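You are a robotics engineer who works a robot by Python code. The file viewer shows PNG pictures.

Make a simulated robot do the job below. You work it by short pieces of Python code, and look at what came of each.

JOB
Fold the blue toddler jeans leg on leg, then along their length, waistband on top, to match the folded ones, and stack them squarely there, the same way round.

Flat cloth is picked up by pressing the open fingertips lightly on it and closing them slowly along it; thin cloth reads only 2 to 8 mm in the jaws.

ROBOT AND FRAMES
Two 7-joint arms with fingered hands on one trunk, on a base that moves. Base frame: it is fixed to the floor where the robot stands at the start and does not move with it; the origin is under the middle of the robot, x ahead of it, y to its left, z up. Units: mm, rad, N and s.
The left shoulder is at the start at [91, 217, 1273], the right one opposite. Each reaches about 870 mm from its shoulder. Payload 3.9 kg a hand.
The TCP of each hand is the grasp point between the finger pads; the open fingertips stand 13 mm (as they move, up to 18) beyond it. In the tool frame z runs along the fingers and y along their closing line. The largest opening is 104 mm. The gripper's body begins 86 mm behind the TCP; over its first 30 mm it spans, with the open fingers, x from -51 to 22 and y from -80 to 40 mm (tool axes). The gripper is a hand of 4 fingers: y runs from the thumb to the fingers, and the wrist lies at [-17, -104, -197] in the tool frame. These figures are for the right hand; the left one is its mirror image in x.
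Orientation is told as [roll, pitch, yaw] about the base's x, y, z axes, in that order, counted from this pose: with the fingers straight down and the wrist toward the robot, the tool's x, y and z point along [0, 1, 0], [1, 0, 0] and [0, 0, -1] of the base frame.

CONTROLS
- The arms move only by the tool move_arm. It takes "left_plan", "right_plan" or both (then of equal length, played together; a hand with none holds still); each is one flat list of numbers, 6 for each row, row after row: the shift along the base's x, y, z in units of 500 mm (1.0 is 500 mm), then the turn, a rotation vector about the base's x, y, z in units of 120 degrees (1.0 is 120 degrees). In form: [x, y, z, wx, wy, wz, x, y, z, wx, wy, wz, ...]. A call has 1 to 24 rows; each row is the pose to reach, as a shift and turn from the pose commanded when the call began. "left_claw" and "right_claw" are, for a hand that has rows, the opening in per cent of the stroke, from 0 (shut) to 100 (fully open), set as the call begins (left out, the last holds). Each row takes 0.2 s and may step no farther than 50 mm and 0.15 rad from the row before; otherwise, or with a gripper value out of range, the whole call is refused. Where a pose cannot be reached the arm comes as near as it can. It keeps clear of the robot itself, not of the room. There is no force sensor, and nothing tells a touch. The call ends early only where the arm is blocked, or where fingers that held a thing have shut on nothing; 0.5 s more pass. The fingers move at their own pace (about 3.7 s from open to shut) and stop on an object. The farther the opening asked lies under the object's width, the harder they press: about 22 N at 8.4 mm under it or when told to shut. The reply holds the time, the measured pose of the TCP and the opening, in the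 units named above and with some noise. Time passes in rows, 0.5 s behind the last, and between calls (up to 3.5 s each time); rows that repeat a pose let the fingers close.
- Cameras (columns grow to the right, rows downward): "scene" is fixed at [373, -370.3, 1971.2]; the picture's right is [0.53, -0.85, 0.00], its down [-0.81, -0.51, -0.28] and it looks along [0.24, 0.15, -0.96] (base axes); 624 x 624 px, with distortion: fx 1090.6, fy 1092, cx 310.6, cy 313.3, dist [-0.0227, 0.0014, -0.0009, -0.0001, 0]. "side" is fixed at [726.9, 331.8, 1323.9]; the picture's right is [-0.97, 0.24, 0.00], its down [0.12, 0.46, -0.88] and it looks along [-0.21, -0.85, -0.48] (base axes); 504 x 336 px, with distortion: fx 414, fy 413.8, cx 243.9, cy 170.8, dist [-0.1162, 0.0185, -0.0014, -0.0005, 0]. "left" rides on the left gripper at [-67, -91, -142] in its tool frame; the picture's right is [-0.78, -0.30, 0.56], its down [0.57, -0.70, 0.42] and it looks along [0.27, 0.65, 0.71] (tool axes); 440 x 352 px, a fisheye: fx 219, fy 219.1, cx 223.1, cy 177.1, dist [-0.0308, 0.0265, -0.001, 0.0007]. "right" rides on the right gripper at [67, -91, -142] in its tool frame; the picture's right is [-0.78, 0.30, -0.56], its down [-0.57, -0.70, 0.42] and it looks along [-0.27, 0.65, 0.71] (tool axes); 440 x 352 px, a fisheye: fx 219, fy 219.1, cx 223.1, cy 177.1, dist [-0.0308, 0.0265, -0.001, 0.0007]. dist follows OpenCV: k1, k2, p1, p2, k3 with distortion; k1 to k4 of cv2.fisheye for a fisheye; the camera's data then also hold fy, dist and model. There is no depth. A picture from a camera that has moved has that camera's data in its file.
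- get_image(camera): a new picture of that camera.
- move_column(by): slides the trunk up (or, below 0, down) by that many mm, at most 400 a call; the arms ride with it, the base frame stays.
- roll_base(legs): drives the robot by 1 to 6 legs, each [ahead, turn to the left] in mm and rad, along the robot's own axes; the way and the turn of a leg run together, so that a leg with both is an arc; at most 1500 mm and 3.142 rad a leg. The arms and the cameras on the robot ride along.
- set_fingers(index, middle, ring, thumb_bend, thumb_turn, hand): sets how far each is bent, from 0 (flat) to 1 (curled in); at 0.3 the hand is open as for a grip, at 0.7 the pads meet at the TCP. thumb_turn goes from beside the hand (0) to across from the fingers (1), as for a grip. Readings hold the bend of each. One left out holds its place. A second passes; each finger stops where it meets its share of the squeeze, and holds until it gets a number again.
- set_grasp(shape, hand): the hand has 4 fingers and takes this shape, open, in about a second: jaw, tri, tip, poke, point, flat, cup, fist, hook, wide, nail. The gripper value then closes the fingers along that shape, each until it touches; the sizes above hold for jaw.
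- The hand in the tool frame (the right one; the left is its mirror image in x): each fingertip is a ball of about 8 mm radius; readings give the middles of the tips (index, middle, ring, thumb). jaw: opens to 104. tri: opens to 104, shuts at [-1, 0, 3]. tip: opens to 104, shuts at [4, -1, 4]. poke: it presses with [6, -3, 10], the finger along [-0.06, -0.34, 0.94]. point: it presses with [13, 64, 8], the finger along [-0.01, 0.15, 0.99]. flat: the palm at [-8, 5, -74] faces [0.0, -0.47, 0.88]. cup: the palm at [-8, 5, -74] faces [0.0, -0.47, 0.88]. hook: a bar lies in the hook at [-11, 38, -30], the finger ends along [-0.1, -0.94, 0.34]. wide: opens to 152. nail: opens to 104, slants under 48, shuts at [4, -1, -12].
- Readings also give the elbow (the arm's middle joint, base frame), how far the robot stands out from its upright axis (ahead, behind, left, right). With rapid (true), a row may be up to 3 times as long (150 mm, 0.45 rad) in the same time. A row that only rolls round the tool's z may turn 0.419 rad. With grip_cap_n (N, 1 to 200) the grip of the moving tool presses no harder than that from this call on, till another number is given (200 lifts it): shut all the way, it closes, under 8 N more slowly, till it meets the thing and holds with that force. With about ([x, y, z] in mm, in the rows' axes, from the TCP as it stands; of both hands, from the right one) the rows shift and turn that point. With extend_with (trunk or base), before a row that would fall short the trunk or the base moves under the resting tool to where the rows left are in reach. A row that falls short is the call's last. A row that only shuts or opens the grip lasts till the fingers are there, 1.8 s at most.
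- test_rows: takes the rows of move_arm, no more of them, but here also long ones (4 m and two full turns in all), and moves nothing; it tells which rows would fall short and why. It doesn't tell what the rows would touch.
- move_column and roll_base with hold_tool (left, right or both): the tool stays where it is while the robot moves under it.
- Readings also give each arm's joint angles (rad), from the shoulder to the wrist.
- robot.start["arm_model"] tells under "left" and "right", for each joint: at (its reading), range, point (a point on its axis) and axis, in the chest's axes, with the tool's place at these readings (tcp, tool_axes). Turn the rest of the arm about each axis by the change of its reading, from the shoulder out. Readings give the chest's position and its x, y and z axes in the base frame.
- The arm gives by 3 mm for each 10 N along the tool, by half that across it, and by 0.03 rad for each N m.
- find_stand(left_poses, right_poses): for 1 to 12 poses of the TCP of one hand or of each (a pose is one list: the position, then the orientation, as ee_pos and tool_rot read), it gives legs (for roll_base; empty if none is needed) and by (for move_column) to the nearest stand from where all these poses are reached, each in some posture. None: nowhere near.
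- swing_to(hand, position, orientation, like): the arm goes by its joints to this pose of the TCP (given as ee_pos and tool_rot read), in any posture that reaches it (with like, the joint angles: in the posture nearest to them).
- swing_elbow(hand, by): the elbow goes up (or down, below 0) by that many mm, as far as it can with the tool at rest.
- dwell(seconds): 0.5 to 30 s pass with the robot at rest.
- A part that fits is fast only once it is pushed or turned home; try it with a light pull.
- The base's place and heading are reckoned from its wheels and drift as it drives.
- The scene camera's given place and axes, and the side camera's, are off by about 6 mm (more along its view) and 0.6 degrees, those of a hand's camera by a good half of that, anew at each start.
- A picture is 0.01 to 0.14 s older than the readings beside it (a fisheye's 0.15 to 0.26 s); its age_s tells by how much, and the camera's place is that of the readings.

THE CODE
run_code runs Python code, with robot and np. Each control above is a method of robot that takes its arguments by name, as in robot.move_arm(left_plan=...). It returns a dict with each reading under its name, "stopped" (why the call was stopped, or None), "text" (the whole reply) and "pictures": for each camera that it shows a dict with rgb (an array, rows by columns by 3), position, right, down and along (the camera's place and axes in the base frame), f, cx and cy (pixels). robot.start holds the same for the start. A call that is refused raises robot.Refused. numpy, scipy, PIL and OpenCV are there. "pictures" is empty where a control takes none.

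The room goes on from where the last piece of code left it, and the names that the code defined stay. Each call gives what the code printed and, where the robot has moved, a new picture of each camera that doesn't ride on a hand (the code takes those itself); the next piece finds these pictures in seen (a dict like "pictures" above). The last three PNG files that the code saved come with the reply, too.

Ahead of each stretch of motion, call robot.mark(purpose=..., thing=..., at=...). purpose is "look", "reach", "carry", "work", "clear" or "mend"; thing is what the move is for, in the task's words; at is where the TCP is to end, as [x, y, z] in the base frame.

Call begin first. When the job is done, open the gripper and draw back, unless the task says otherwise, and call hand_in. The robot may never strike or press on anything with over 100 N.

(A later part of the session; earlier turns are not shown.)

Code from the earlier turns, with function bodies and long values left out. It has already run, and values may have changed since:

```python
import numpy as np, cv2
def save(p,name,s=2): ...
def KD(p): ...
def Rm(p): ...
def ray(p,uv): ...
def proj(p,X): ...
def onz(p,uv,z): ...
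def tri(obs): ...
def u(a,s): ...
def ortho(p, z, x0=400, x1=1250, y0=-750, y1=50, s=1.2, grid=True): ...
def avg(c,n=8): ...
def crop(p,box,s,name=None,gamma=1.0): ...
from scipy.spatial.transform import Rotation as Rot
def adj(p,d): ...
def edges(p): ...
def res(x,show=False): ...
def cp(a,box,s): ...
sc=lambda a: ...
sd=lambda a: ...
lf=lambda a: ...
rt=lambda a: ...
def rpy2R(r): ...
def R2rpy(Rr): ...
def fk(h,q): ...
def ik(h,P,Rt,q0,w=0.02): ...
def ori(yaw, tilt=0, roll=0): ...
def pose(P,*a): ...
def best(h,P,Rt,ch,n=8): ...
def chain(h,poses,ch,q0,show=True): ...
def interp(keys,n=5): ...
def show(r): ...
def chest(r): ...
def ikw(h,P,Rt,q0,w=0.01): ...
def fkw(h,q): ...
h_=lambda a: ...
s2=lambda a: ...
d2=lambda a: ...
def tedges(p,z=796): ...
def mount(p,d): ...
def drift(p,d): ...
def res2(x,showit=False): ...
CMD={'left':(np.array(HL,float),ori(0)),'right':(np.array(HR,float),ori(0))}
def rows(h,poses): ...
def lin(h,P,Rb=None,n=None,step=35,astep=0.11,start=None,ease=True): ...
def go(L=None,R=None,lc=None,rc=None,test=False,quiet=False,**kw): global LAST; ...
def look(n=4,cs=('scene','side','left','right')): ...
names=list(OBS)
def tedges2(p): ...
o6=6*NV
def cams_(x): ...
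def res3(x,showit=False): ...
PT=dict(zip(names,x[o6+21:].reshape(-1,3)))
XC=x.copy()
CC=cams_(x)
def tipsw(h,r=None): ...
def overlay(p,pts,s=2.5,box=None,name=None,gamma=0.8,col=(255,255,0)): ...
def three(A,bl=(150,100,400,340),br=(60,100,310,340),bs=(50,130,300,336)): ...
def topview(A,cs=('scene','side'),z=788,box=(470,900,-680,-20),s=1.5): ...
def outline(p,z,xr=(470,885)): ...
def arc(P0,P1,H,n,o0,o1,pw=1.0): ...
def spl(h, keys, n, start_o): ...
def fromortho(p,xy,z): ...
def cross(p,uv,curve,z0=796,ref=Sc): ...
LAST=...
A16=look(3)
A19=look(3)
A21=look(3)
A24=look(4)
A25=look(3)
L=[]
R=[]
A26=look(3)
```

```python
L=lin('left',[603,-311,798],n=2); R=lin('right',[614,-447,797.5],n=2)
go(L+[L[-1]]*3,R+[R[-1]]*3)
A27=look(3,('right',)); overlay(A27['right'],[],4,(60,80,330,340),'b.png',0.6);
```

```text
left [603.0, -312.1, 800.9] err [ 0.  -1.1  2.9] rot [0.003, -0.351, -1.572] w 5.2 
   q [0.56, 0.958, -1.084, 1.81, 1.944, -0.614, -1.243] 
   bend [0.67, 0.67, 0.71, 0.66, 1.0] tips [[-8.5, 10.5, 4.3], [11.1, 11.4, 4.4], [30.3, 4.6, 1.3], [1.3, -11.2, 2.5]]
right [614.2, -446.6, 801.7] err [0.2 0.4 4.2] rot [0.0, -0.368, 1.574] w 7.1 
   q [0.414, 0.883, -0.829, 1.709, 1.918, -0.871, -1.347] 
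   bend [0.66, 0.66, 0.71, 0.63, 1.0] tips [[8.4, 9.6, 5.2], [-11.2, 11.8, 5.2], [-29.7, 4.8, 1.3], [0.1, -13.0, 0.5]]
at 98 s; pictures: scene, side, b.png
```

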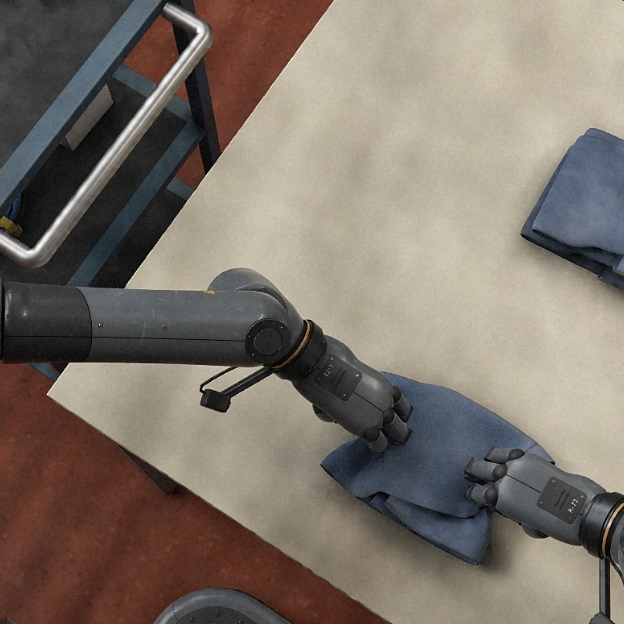

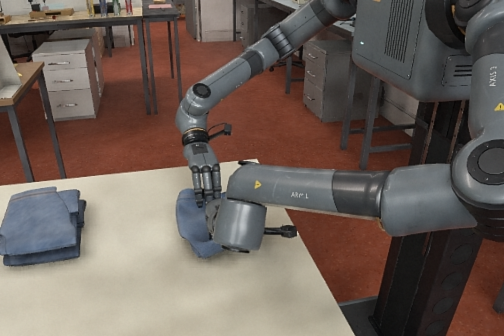

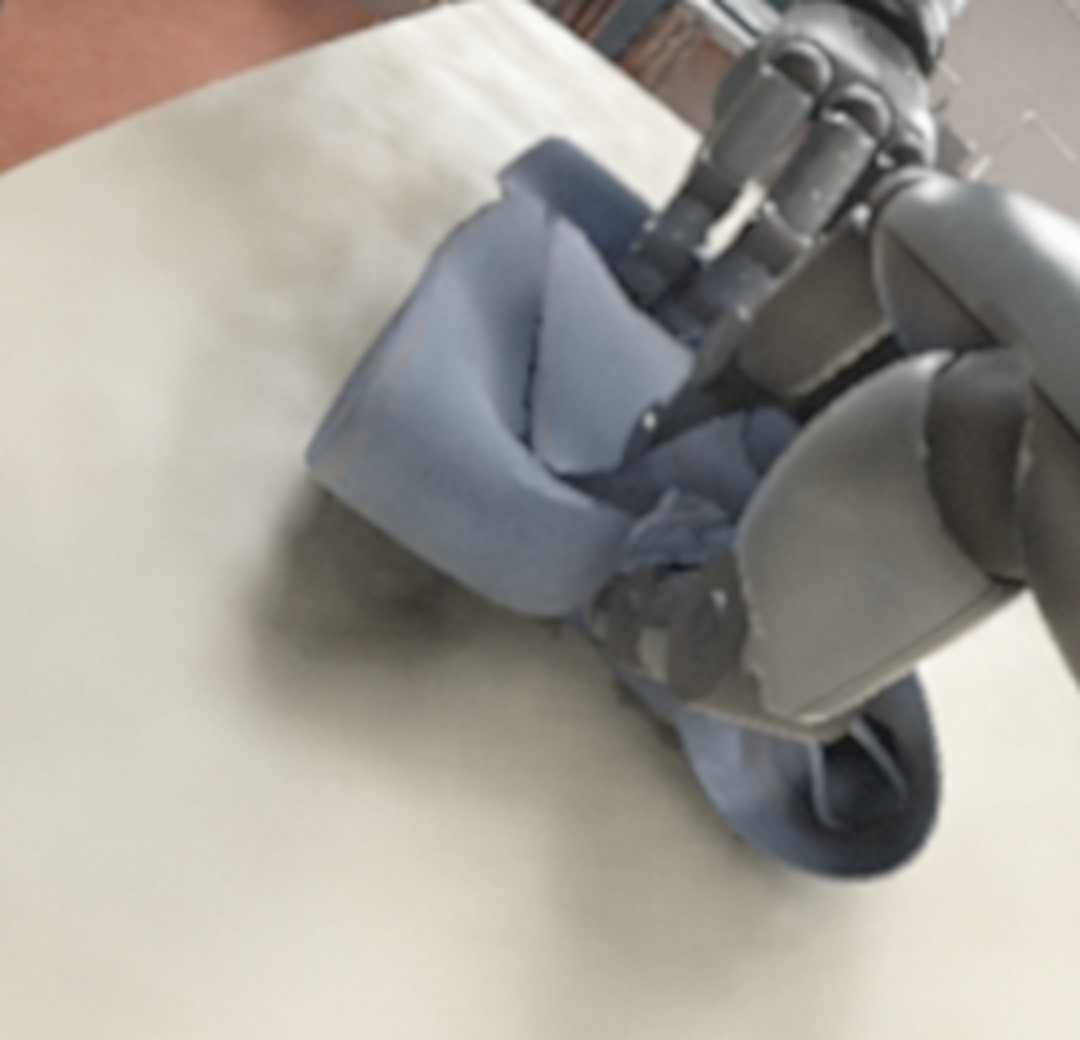

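```python
go(lin('left',[606,-310,845],n=8),lin('right',[617,-448,845],n=8))
A28=look(3); overlay(A28['left'],[],4,(130,80,400,340),'c.png',0.6); overlay(A28['right'],[],4,(60,80,330,340),'b.png',0.6); crop(A28['side'],(160,140,290,280),7,'a.png',0.7);
```

```text
left [605.9, -310.9, 844.8] err [-0.1 -0.9 -0.2] rot [0.0, -0.347, -1.573] w 1.7 
   q [0.616, 1.049, -1.08, 1.93, 1.944, -0.611, -1.133] 
   bend [0.67, 0.68, 0.71, 0.66, 1.0] tips [[-8.4, 9.2, 5.0], [11.0, 9.1, 5.3], [30.5, 3.2, 0.3], [1.1, -11.4, 1.5]]
right [616.8, -447.8, 844.6] err [-0.2  0.2 -0.4] rot [0.004, -0.365, 1.572] w 0.0 
   q [0.442, 0.969, -0.81, 1.827, 1.932, -0.867, -1.246] 
   bend [0.66, 0.68, 0.71, 0.65, 1.0] tips [[7.0, 6.4, 5.0], [-11.4, 7.5, 5.5], [-29.7, 1.7, 1.1], [-0.6, -16.4, 3.7]]
at 100 s; pictures: scene, side, c.png, b.png, a.png
```

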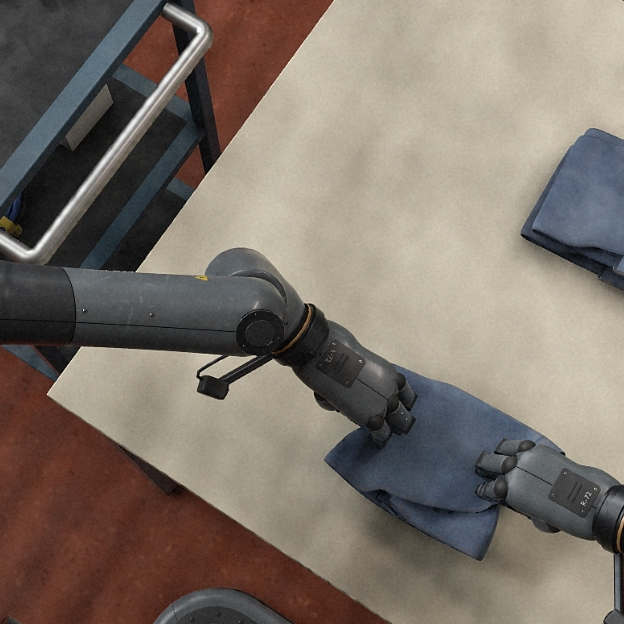

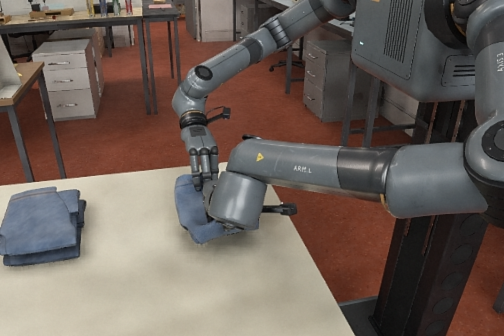

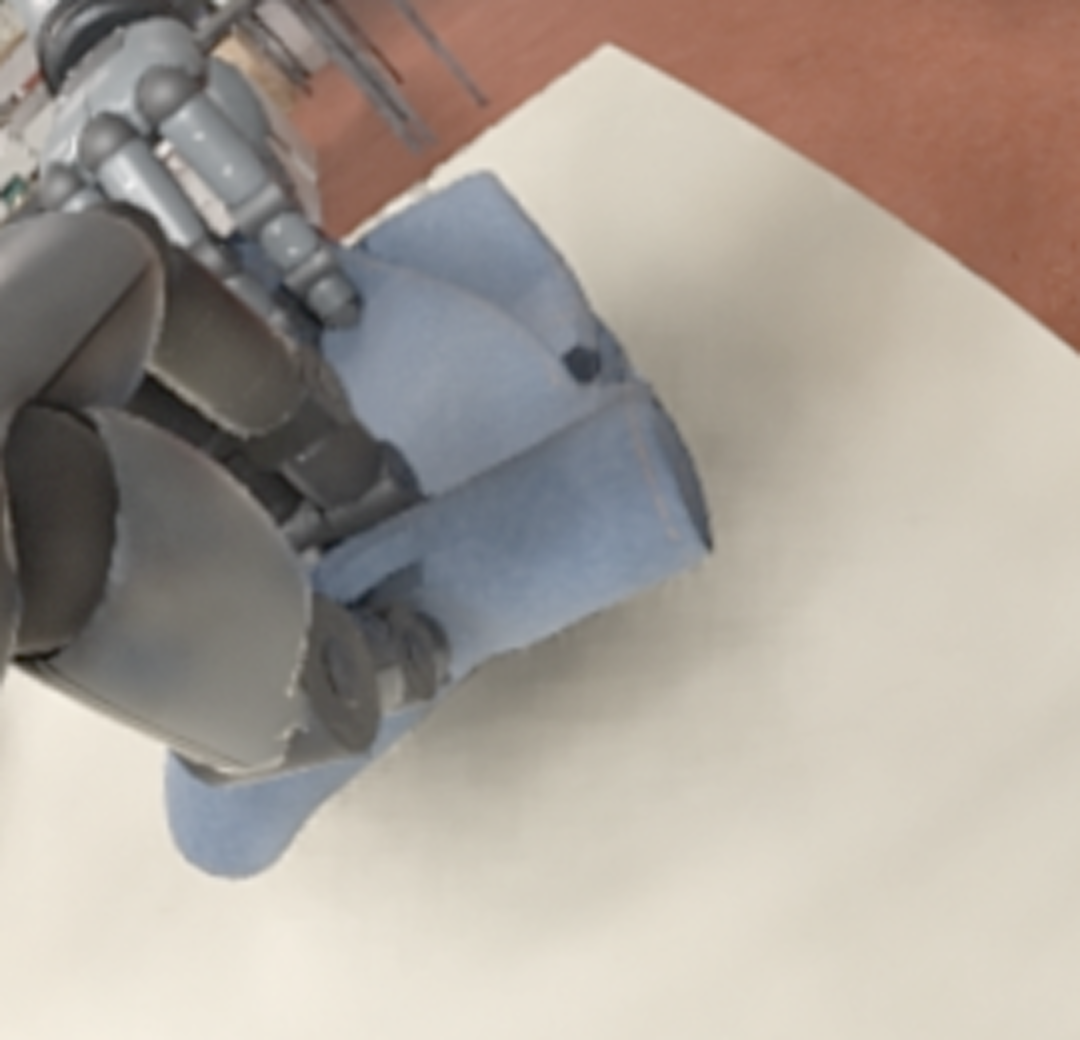

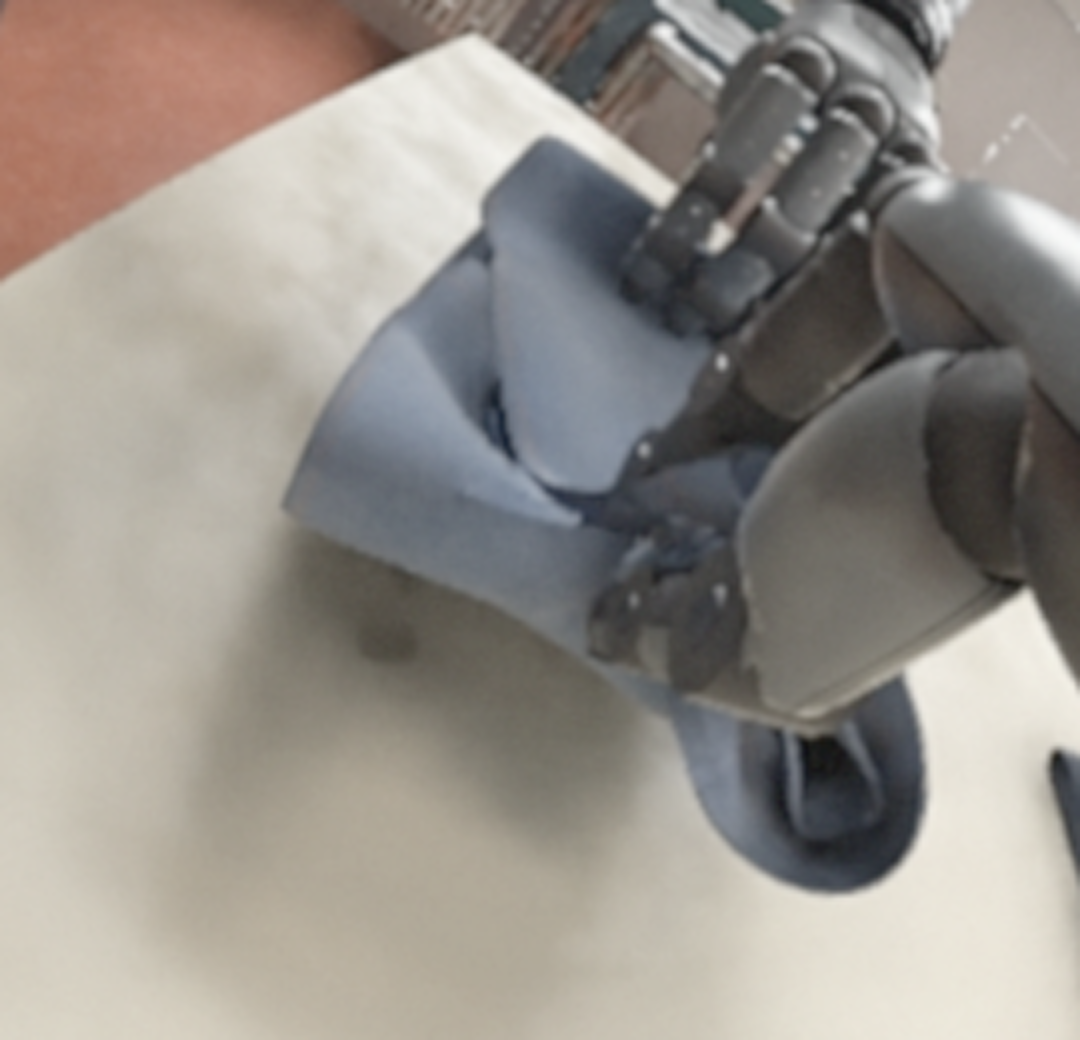

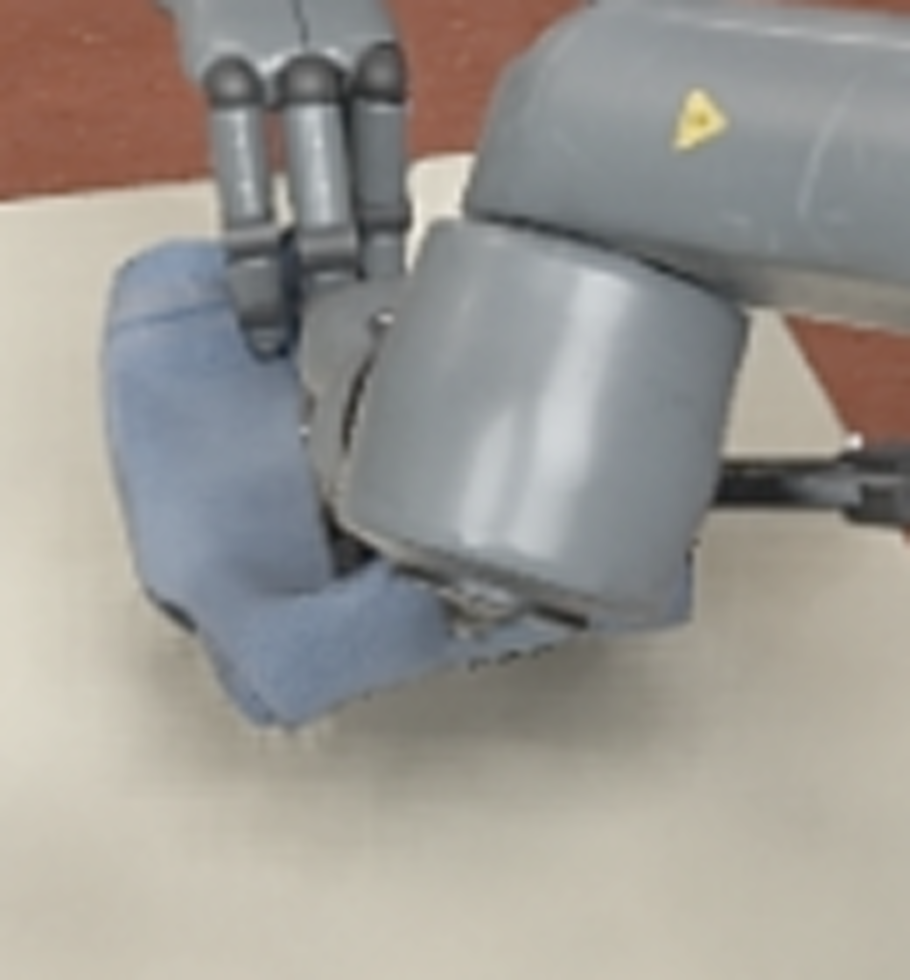

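```python
print('col left', tri([(A16['right'],cp((183,120),(40,40),3)),(A19['right'],h_((212,270))),(A21['left'],h_((1008,352)))]))
print('col right',tri([(A16['right'],cp((80,248),(40,40),3)),(A19['right'],h_((120,350))),(A21['left'],h_((933,243)))]))
print('leg foot',onz(A19['right'],h_((230,618)),0), onz(CC['R0'],h_((388,714)),0),onz(CC['R0'],h_((150,553)),0))
for z in (0,100,200): print(z,'base side',onz(A19['right'],h_((100,470)),z),onz(A19['right'],h_((160,515)),z))
print(LAST['stands out'],LAST['robot x, y, heading'])
cP,cR=chest(LAST)
for adv in (200,235):
    cP0=cP.copy(); cP=cP0+cR@[adv,0,0]
    for h,P,o in [('left',[967,-374,842],ori(-87,20)),('right',[986,-509,848],ori(93,21)),('left',[967,-350,850],ori(-87,5)),('right',[986,-540,850],ori(93,5))]:
        q,e=ikw(h,P,o,LAST[h+'_joint angles']); print(adv,h,round(e,1),q.round(2))
    cP=cP0
```

```text
col left (array([  98.9, -244.1,  250.3]), [array([ 1.4, -0.4]), array([-0.1,  0.6]), array([ 0.5, -1.3])])
col right (array([  86.2, -462.3,  232.6]), [array([ 0.1, -0.2]), array([0.1, 0.2]), array([ 0. , -0.2])])
leg foot [[ 471.2 -652.9    0. ]] [[ 464.1 -631.8    0. ]] [[472.3 -18.1   0. ]]
0 base side [[ 105.  -583.6   -0. ]] [[ 257.  -575.3   -0. ]]
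100 base side [[ 147.4 -603.   100. ]] [[ 284.5 -595.5  100. ]]
200 base side [[ 189.8 -622.3  200. ]] [[ 311.9 -615.6  200. ]]
[520.0, 240.0, 520.0, 520.0] [164.6, -353.0, -0.022]
200 left 0.0 [ 0.9  0.6 -1.   1.2  2.  -0.8 -1.3]
200 right 0.0 [ 0.9  0.5 -0.7  0.7  2.  -1.4 -1.7]
200 left 0.0 [ 1.   0.6 -1.2  1.3  1.8 -0.9 -0.9]
200 right 0.0 [ 0.9  0.7 -0.9  1.   1.9 -1.3 -1.4]
235 left 0.0 [ 0.8  0.7 -1.   1.4  2.  -0.8 -1.2]
235 right 0.0 [ 0.8  0.7 -0.7  1.1  2.  -1.3 -1.6]
235 left 0.0 [ 0.9  0.7 -1.2  1.5  1.7 -0.8 -0.8]
235 right 0.0 [ 0.8  0.8 -0.9  1.2  1.9 -1.2 -1.3]
at 100 s; pictures: none, as the robot has not moved
```

```python
robot.mark(purpose='carry',thing='folded blue toddler jeans, to the stack',at=[967,-374,843])
go(lin('left',[625,-310,905],n=7),lin('right',[636,-448,905],n=7),quiet=True)
r0=LAST
r=robot.roll_base(legs=[[220,0.02]]); LAST=r; show(r)
b0=np.array(r0['robot x, y, heading']); b1=np.array(r['robot x, y, heading'])
Rz=Rot.from_rotvec([0,0,b1[2]-b0[2]]).as_matrix()
for h in CMD:
    P,Rr=CMD[h]; CMD[h]=(Rz@(P-[b0[0],b0[1],0])+[b1[0],b1[1],0],Rz@Rr); print(h,CMD[h][0],np.degrees(R2rpy(CMD[h][1])))
A29=look(4); save(A29['left'],'c.png',2.5); save(A29['right'],'b.png',2.5); crop(A29['side'],(0,120,200,290),5,'a.png',0.7);
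```

```text
stopped None t 103.7
left [844.7, -304.9, 903.8] [-0.002, -0.345, -1.552] w 1.7 q [0.707, 1.117, -1.035, 1.995, 1.984, -0.66, -1.03] bend [0.67, 0.68, 0.71, 0.66, 1.0]
right [858.9, -441.2, 904.0] [0.002, -0.368, 1.592] w 0.0 q [0.517, 1.03, -0.759, 1.892, 1.972, -0.904, -1.138] bend [0.66, 0.68, 0.71, 0.65, 1.0]
base [382.0, -356.7, -0.002] chest [385.5, -356.6, 1253.5]
left [ 841.4 -304.5  905. ] [  0.  -19.9 -88.9]
right [ 855.2 -442.3  905. ] [ -0.  -20.9  91.1]
at 104 s; pictures: scene, side, c.png, b.png, a.png
```

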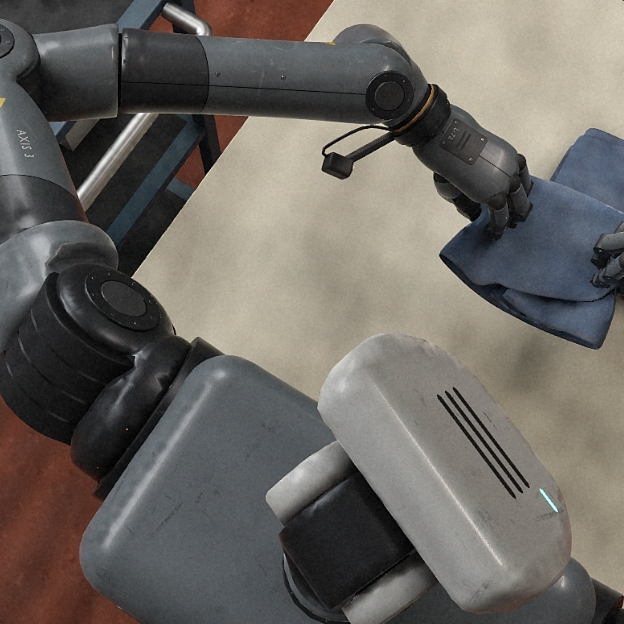

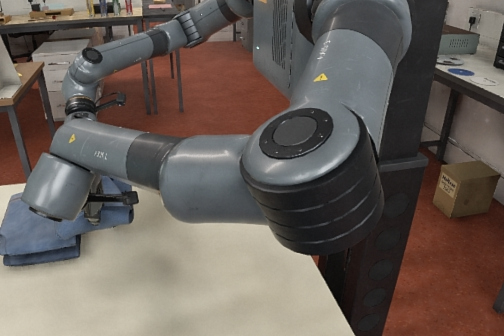

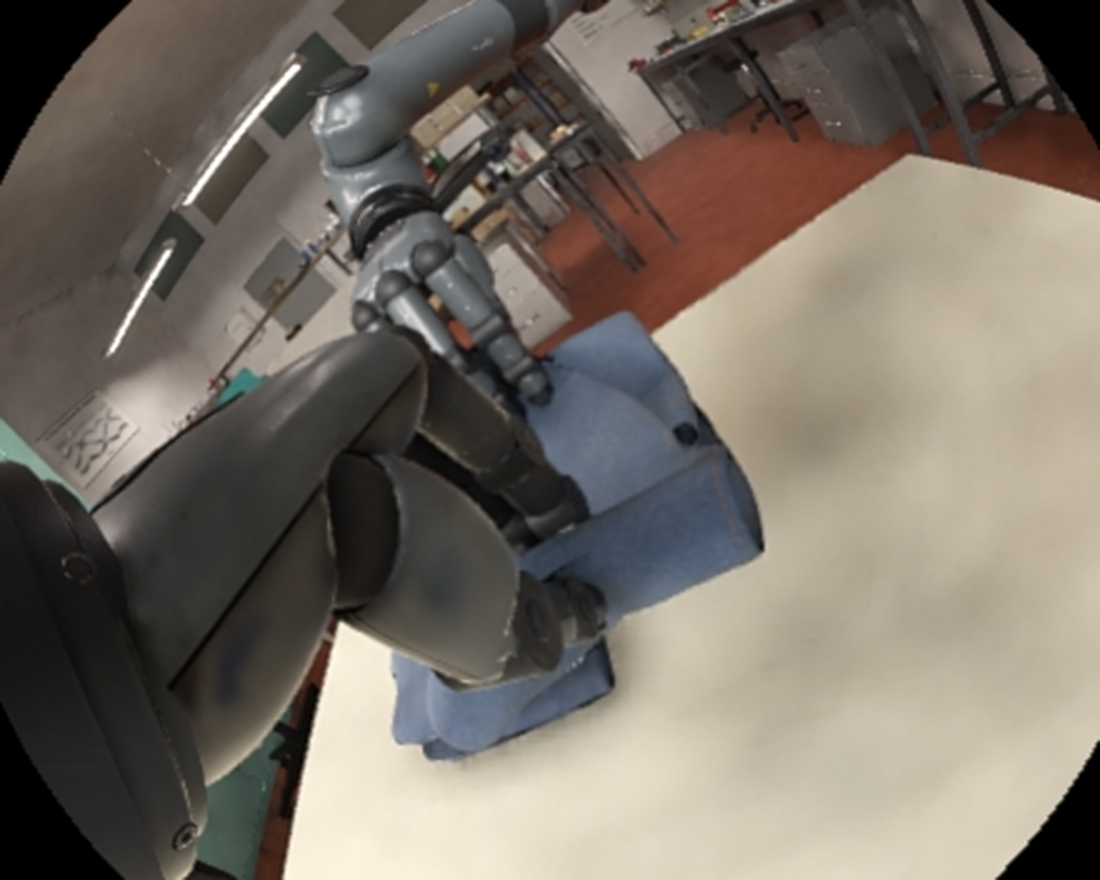

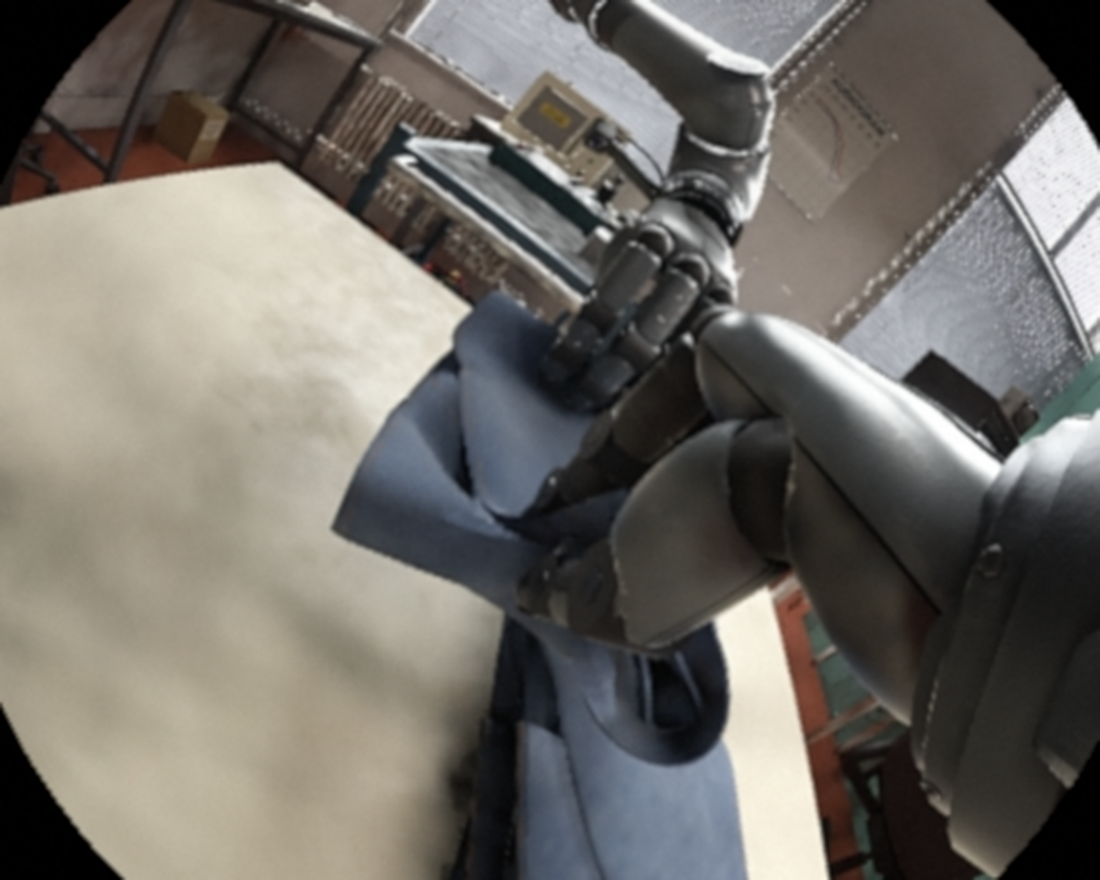

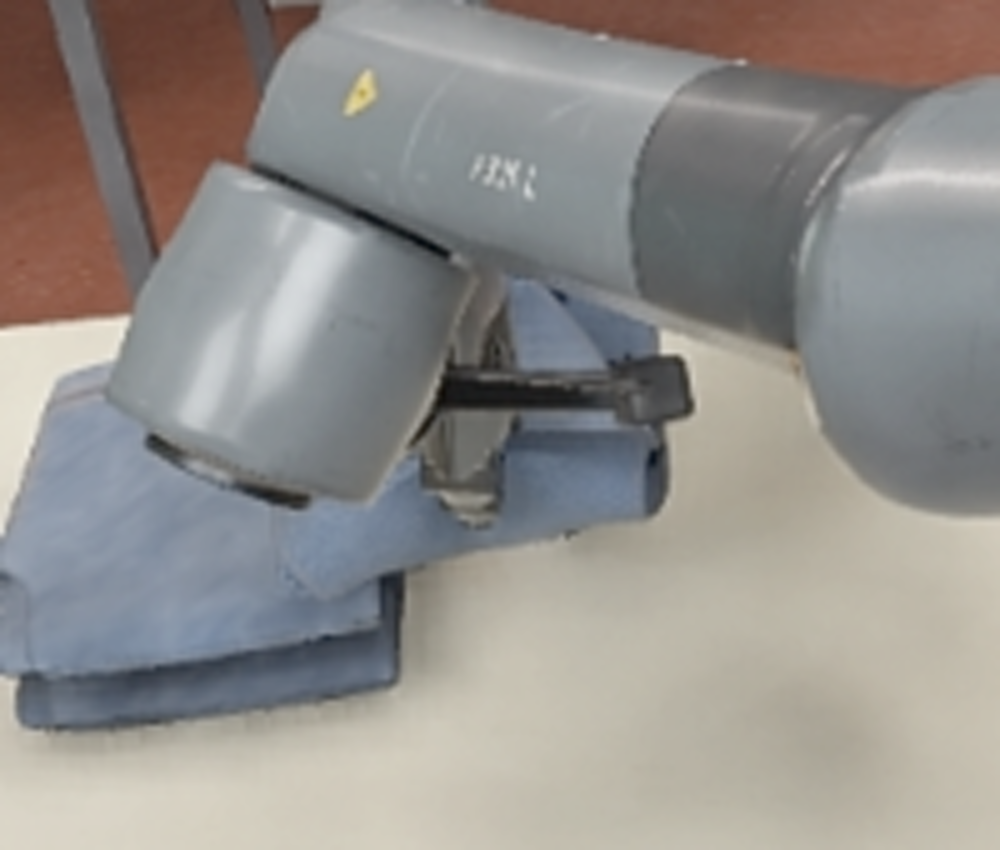

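```python
r=robot.get_image(camera='left'); print({k:v for k,v in r.items() if k not in('pictures','text')})
z,th,x0,x1,y0,y1=XC[o6+15:o6+21]; a=np.array([np.cos(th*1e-3),np.sin(th*1e-3)]);b=np.array([-a[1],a[0]])
TC=np.array([np.r_[a*x+b*y,z] for x,y in [(x0,y0),(x0,y1),(x1,y1),(x1,y0)]]); print(TC)
tb=np.concatenate([TC[i]+(TC[(i+1)%4]-TC[i])*np.linspace(0,1,15)[:,None] for i in range(4)])
SP=np.array([PT[n] for n in names if n[0]=='s'])
overlay(A29['left'],np.r_[SP,tb],4,(100,40,440,352),'a.png',0.6); overlay(A29['right'],np.r_[SP,tb],4,(60,40,360,352),'b.png',0.6)
overlay(A29['scene'],np.r_[SP,tipsw('left'),tipsw('right')],4,(400,100,624,360),'c.png',0.6);
```

```text
{'stopped': None, 'taken': ''}
[[ 452.2   21.9  781.2]
 [ 440.6 -674.5  781.2]
 [1237.1 -687.7  781.2]
 [1248.7    8.6  781.2]]
at 104 s; pictures: a.png, b.png, c.png
```

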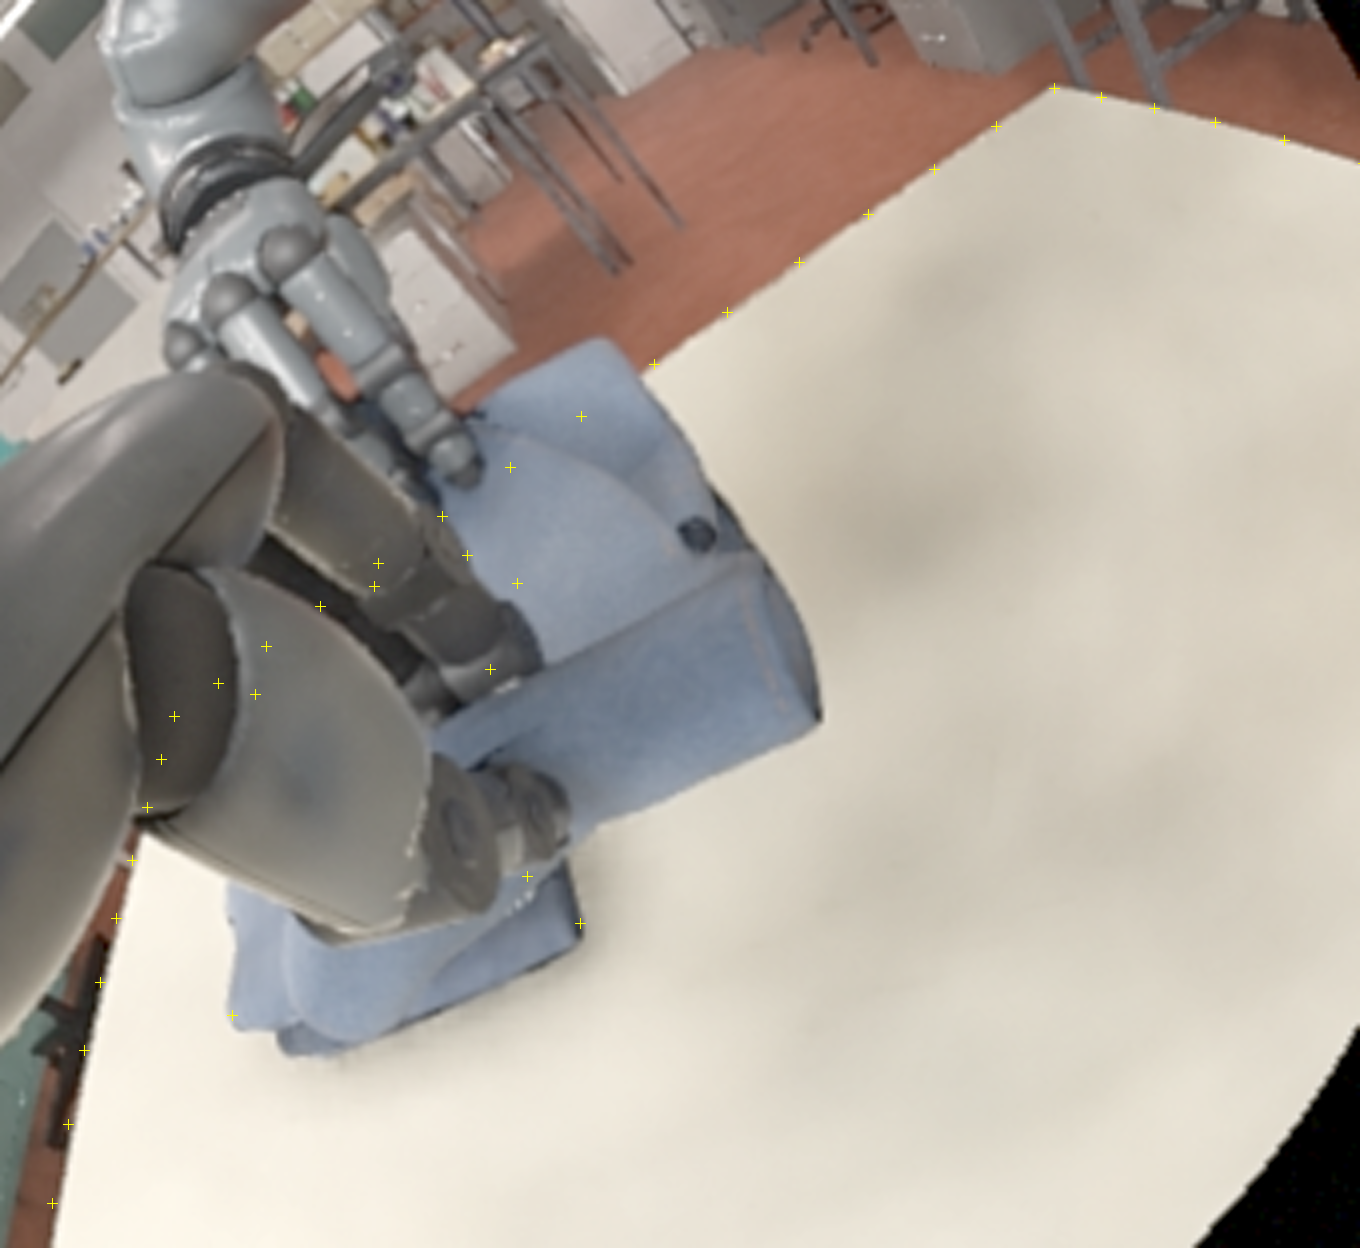

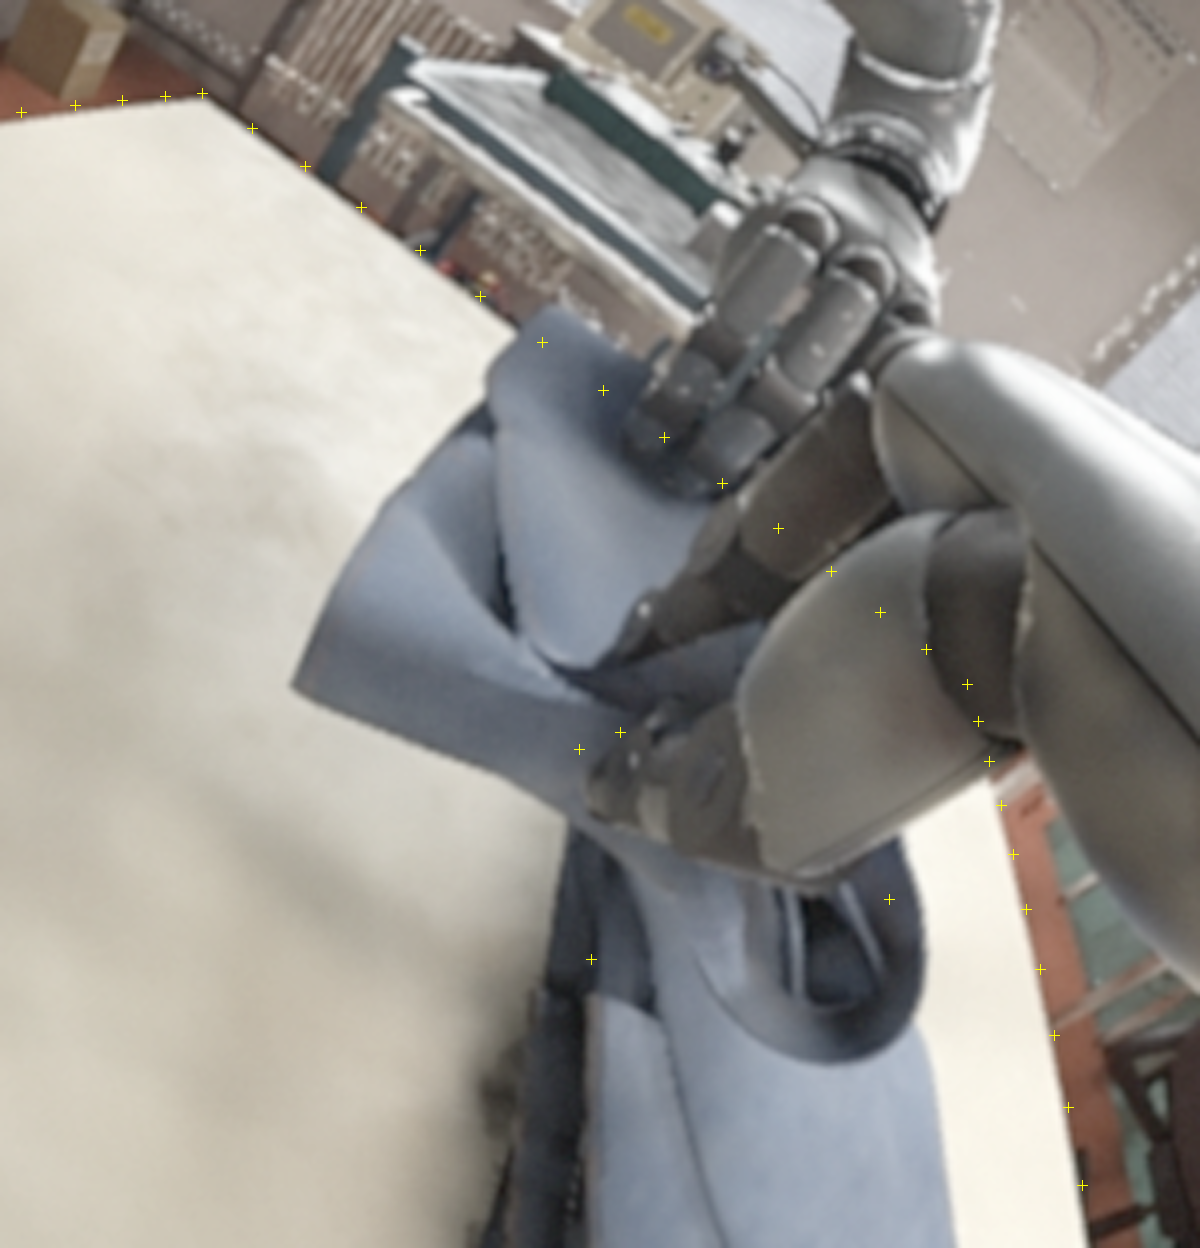

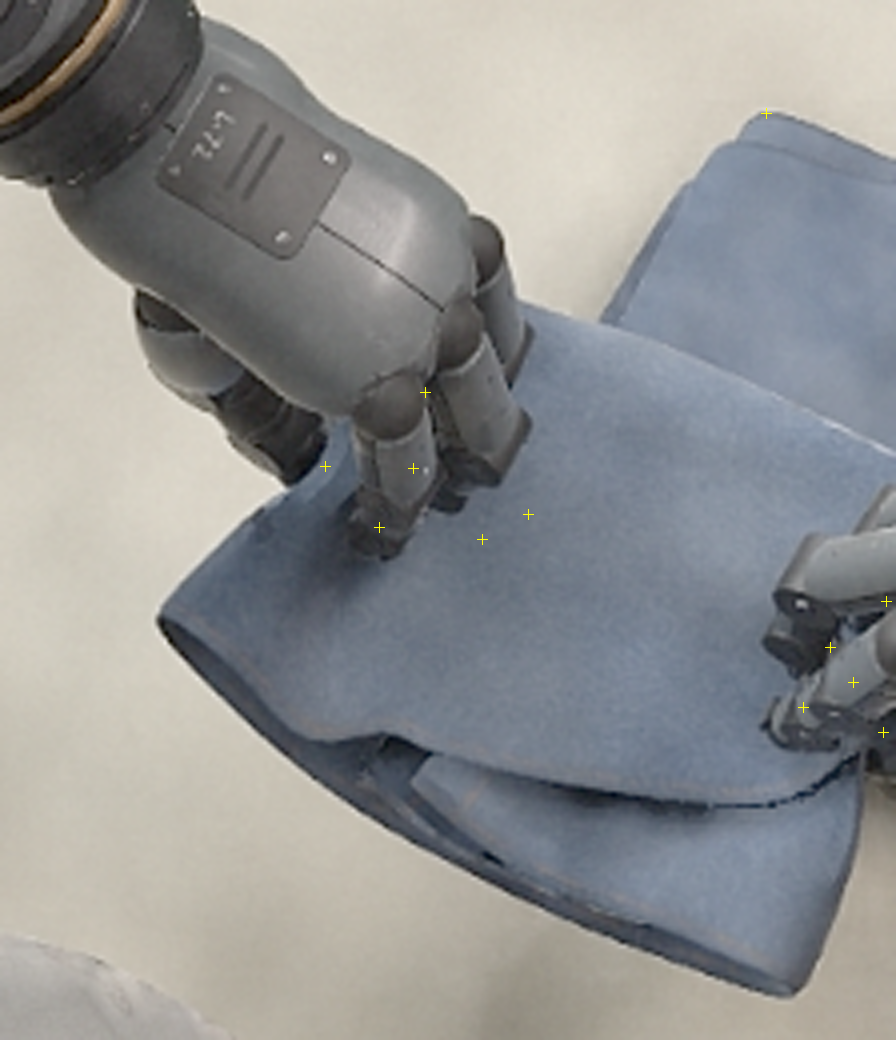

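```python
print('far-left droop',tri([(A29['left'],cp((355,1035),(100,40),4)),(A29['side'],cp((315,595),(0,120),5))]))
print('near-left',tri([(A29['left'],cp((821,718),(100,40),4)),(A29['side'],cp((655,515),(0,120),5)),(A29['scene'],cp((157,620),(400,100),4))]))
print('near-right',tri([(A29['left'],cp((605,337),(100,40),4)),(A29['right'],cp((291,686),(60,40),4)),(A29['scene'],cp((795,995),(400,100),4))]))
CMD['left']=(np.array([844.5,-304.5,904.5]),CMD['left'][1]); CMD['right']=(np.array([858.5,-441.7,904.5]),CMD['right'][1])
L=spl('left',[([885,-326,905],(-88.3,20)),([940,-358,900],(-87.4,20)),([974,-373,885],(-87,20))],12,(-88.9,20))
R=spl('right',[([900,-463,905],(91.7,21)),([957,-494,902],(92.6,21)),([992,-509.5,888],(93,21))],12,(91.1,21))
go(L,R,test=True);
```

```text
far-left droop (array([ 896.6, -260.2,  891.2]), [array([-0.1, -0. ]), array([0., 0.])])
near-left (array([ 785.3, -277.4,  893.5]), [array([ 1.9, -4.1]), array([-1.9,  0.8]), array([-1. ,  0.5])])
near-right (array([ 789.6, -474.2,  888.7]), [array([1.3, 3.2]), array([-0.7, -8.4]), array([5.9, 0.4])])
every row is in reach
left fingertips at the last pose, as now bent (base frame): [[965.0, -384.0, 884.0], [984.0, -383.0, 884.0], [1003.0, -375.0, 885.0], [973.0, -363.0, 879.0]]
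right fingertips at the last pose, as now bent (base frame): [[984.0, -502.0, 886.0], [1001.0, -499.0, 886.0], [1021.0, -505.0, 888.0], [993.0, -523.0, 880.0]]
at 104 s; pictures: scene, side
```

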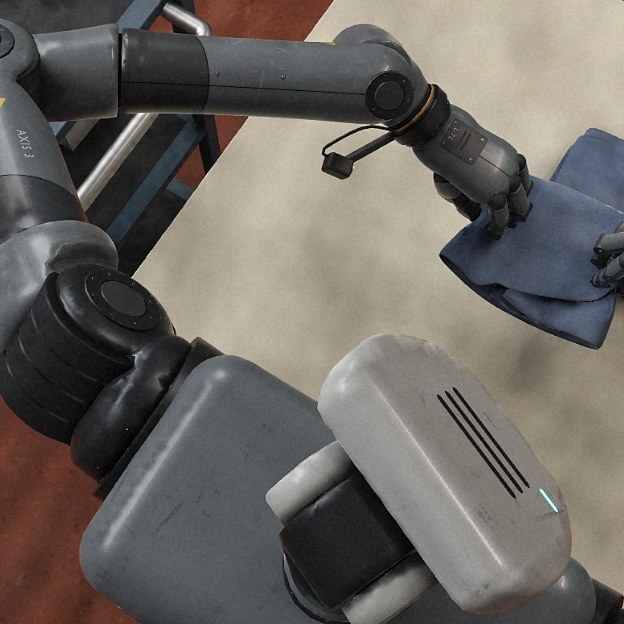

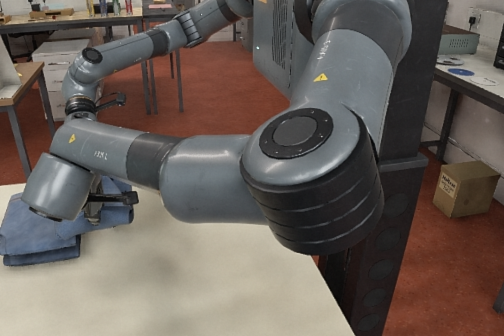

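```python
go(L,R)
A30=look(4); overlay(A30['left'],SP,4,(130,80,400,352),'c.png',0.6); overlay(A30['right'],SP,4,(60,80,330,352),'b.png',0.6); overlay(A30['scene'],tipsw('left'),5,(470,60,624,300),'a.png',0.6);
```

```text
left [972.6, -374.5, 885.1] err [-1.4 -1.5  0.1] rot [-0.003, -0.353, -1.522] w 1.7 
   q [0.909, 0.651, -1.019, 1.356, 1.99, -0.82, -1.131] 
   bend [0.67, 0.68, 0.71, 0.66, 1.0] tips [[-8.4, 9.2, 5.0], [11.0, 9.1, 5.3], [30.4, 2.7, -0.3], [1.1, -11.4, 1.5]]
right [990.7, -509.0, 887.5] err [-1.3  0.5 -0.5] rot [0.004, -0.37, 1.618] w 0.0 
   q [0.801, 0.717, -0.686, 1.075, 2.037, -1.311, -1.484] 
   bend [0.66, 0.68, 0.71, 0.65, 1.0] tips [[7.0, 6.4, 5.0], [-11.4, 7.5, 5.5], [-29.7, 1.7, 1.1], [-0.6, -16.4, 3.7]]
at 107 s; pictures: scene, side, c.png, b.png, a.png
```

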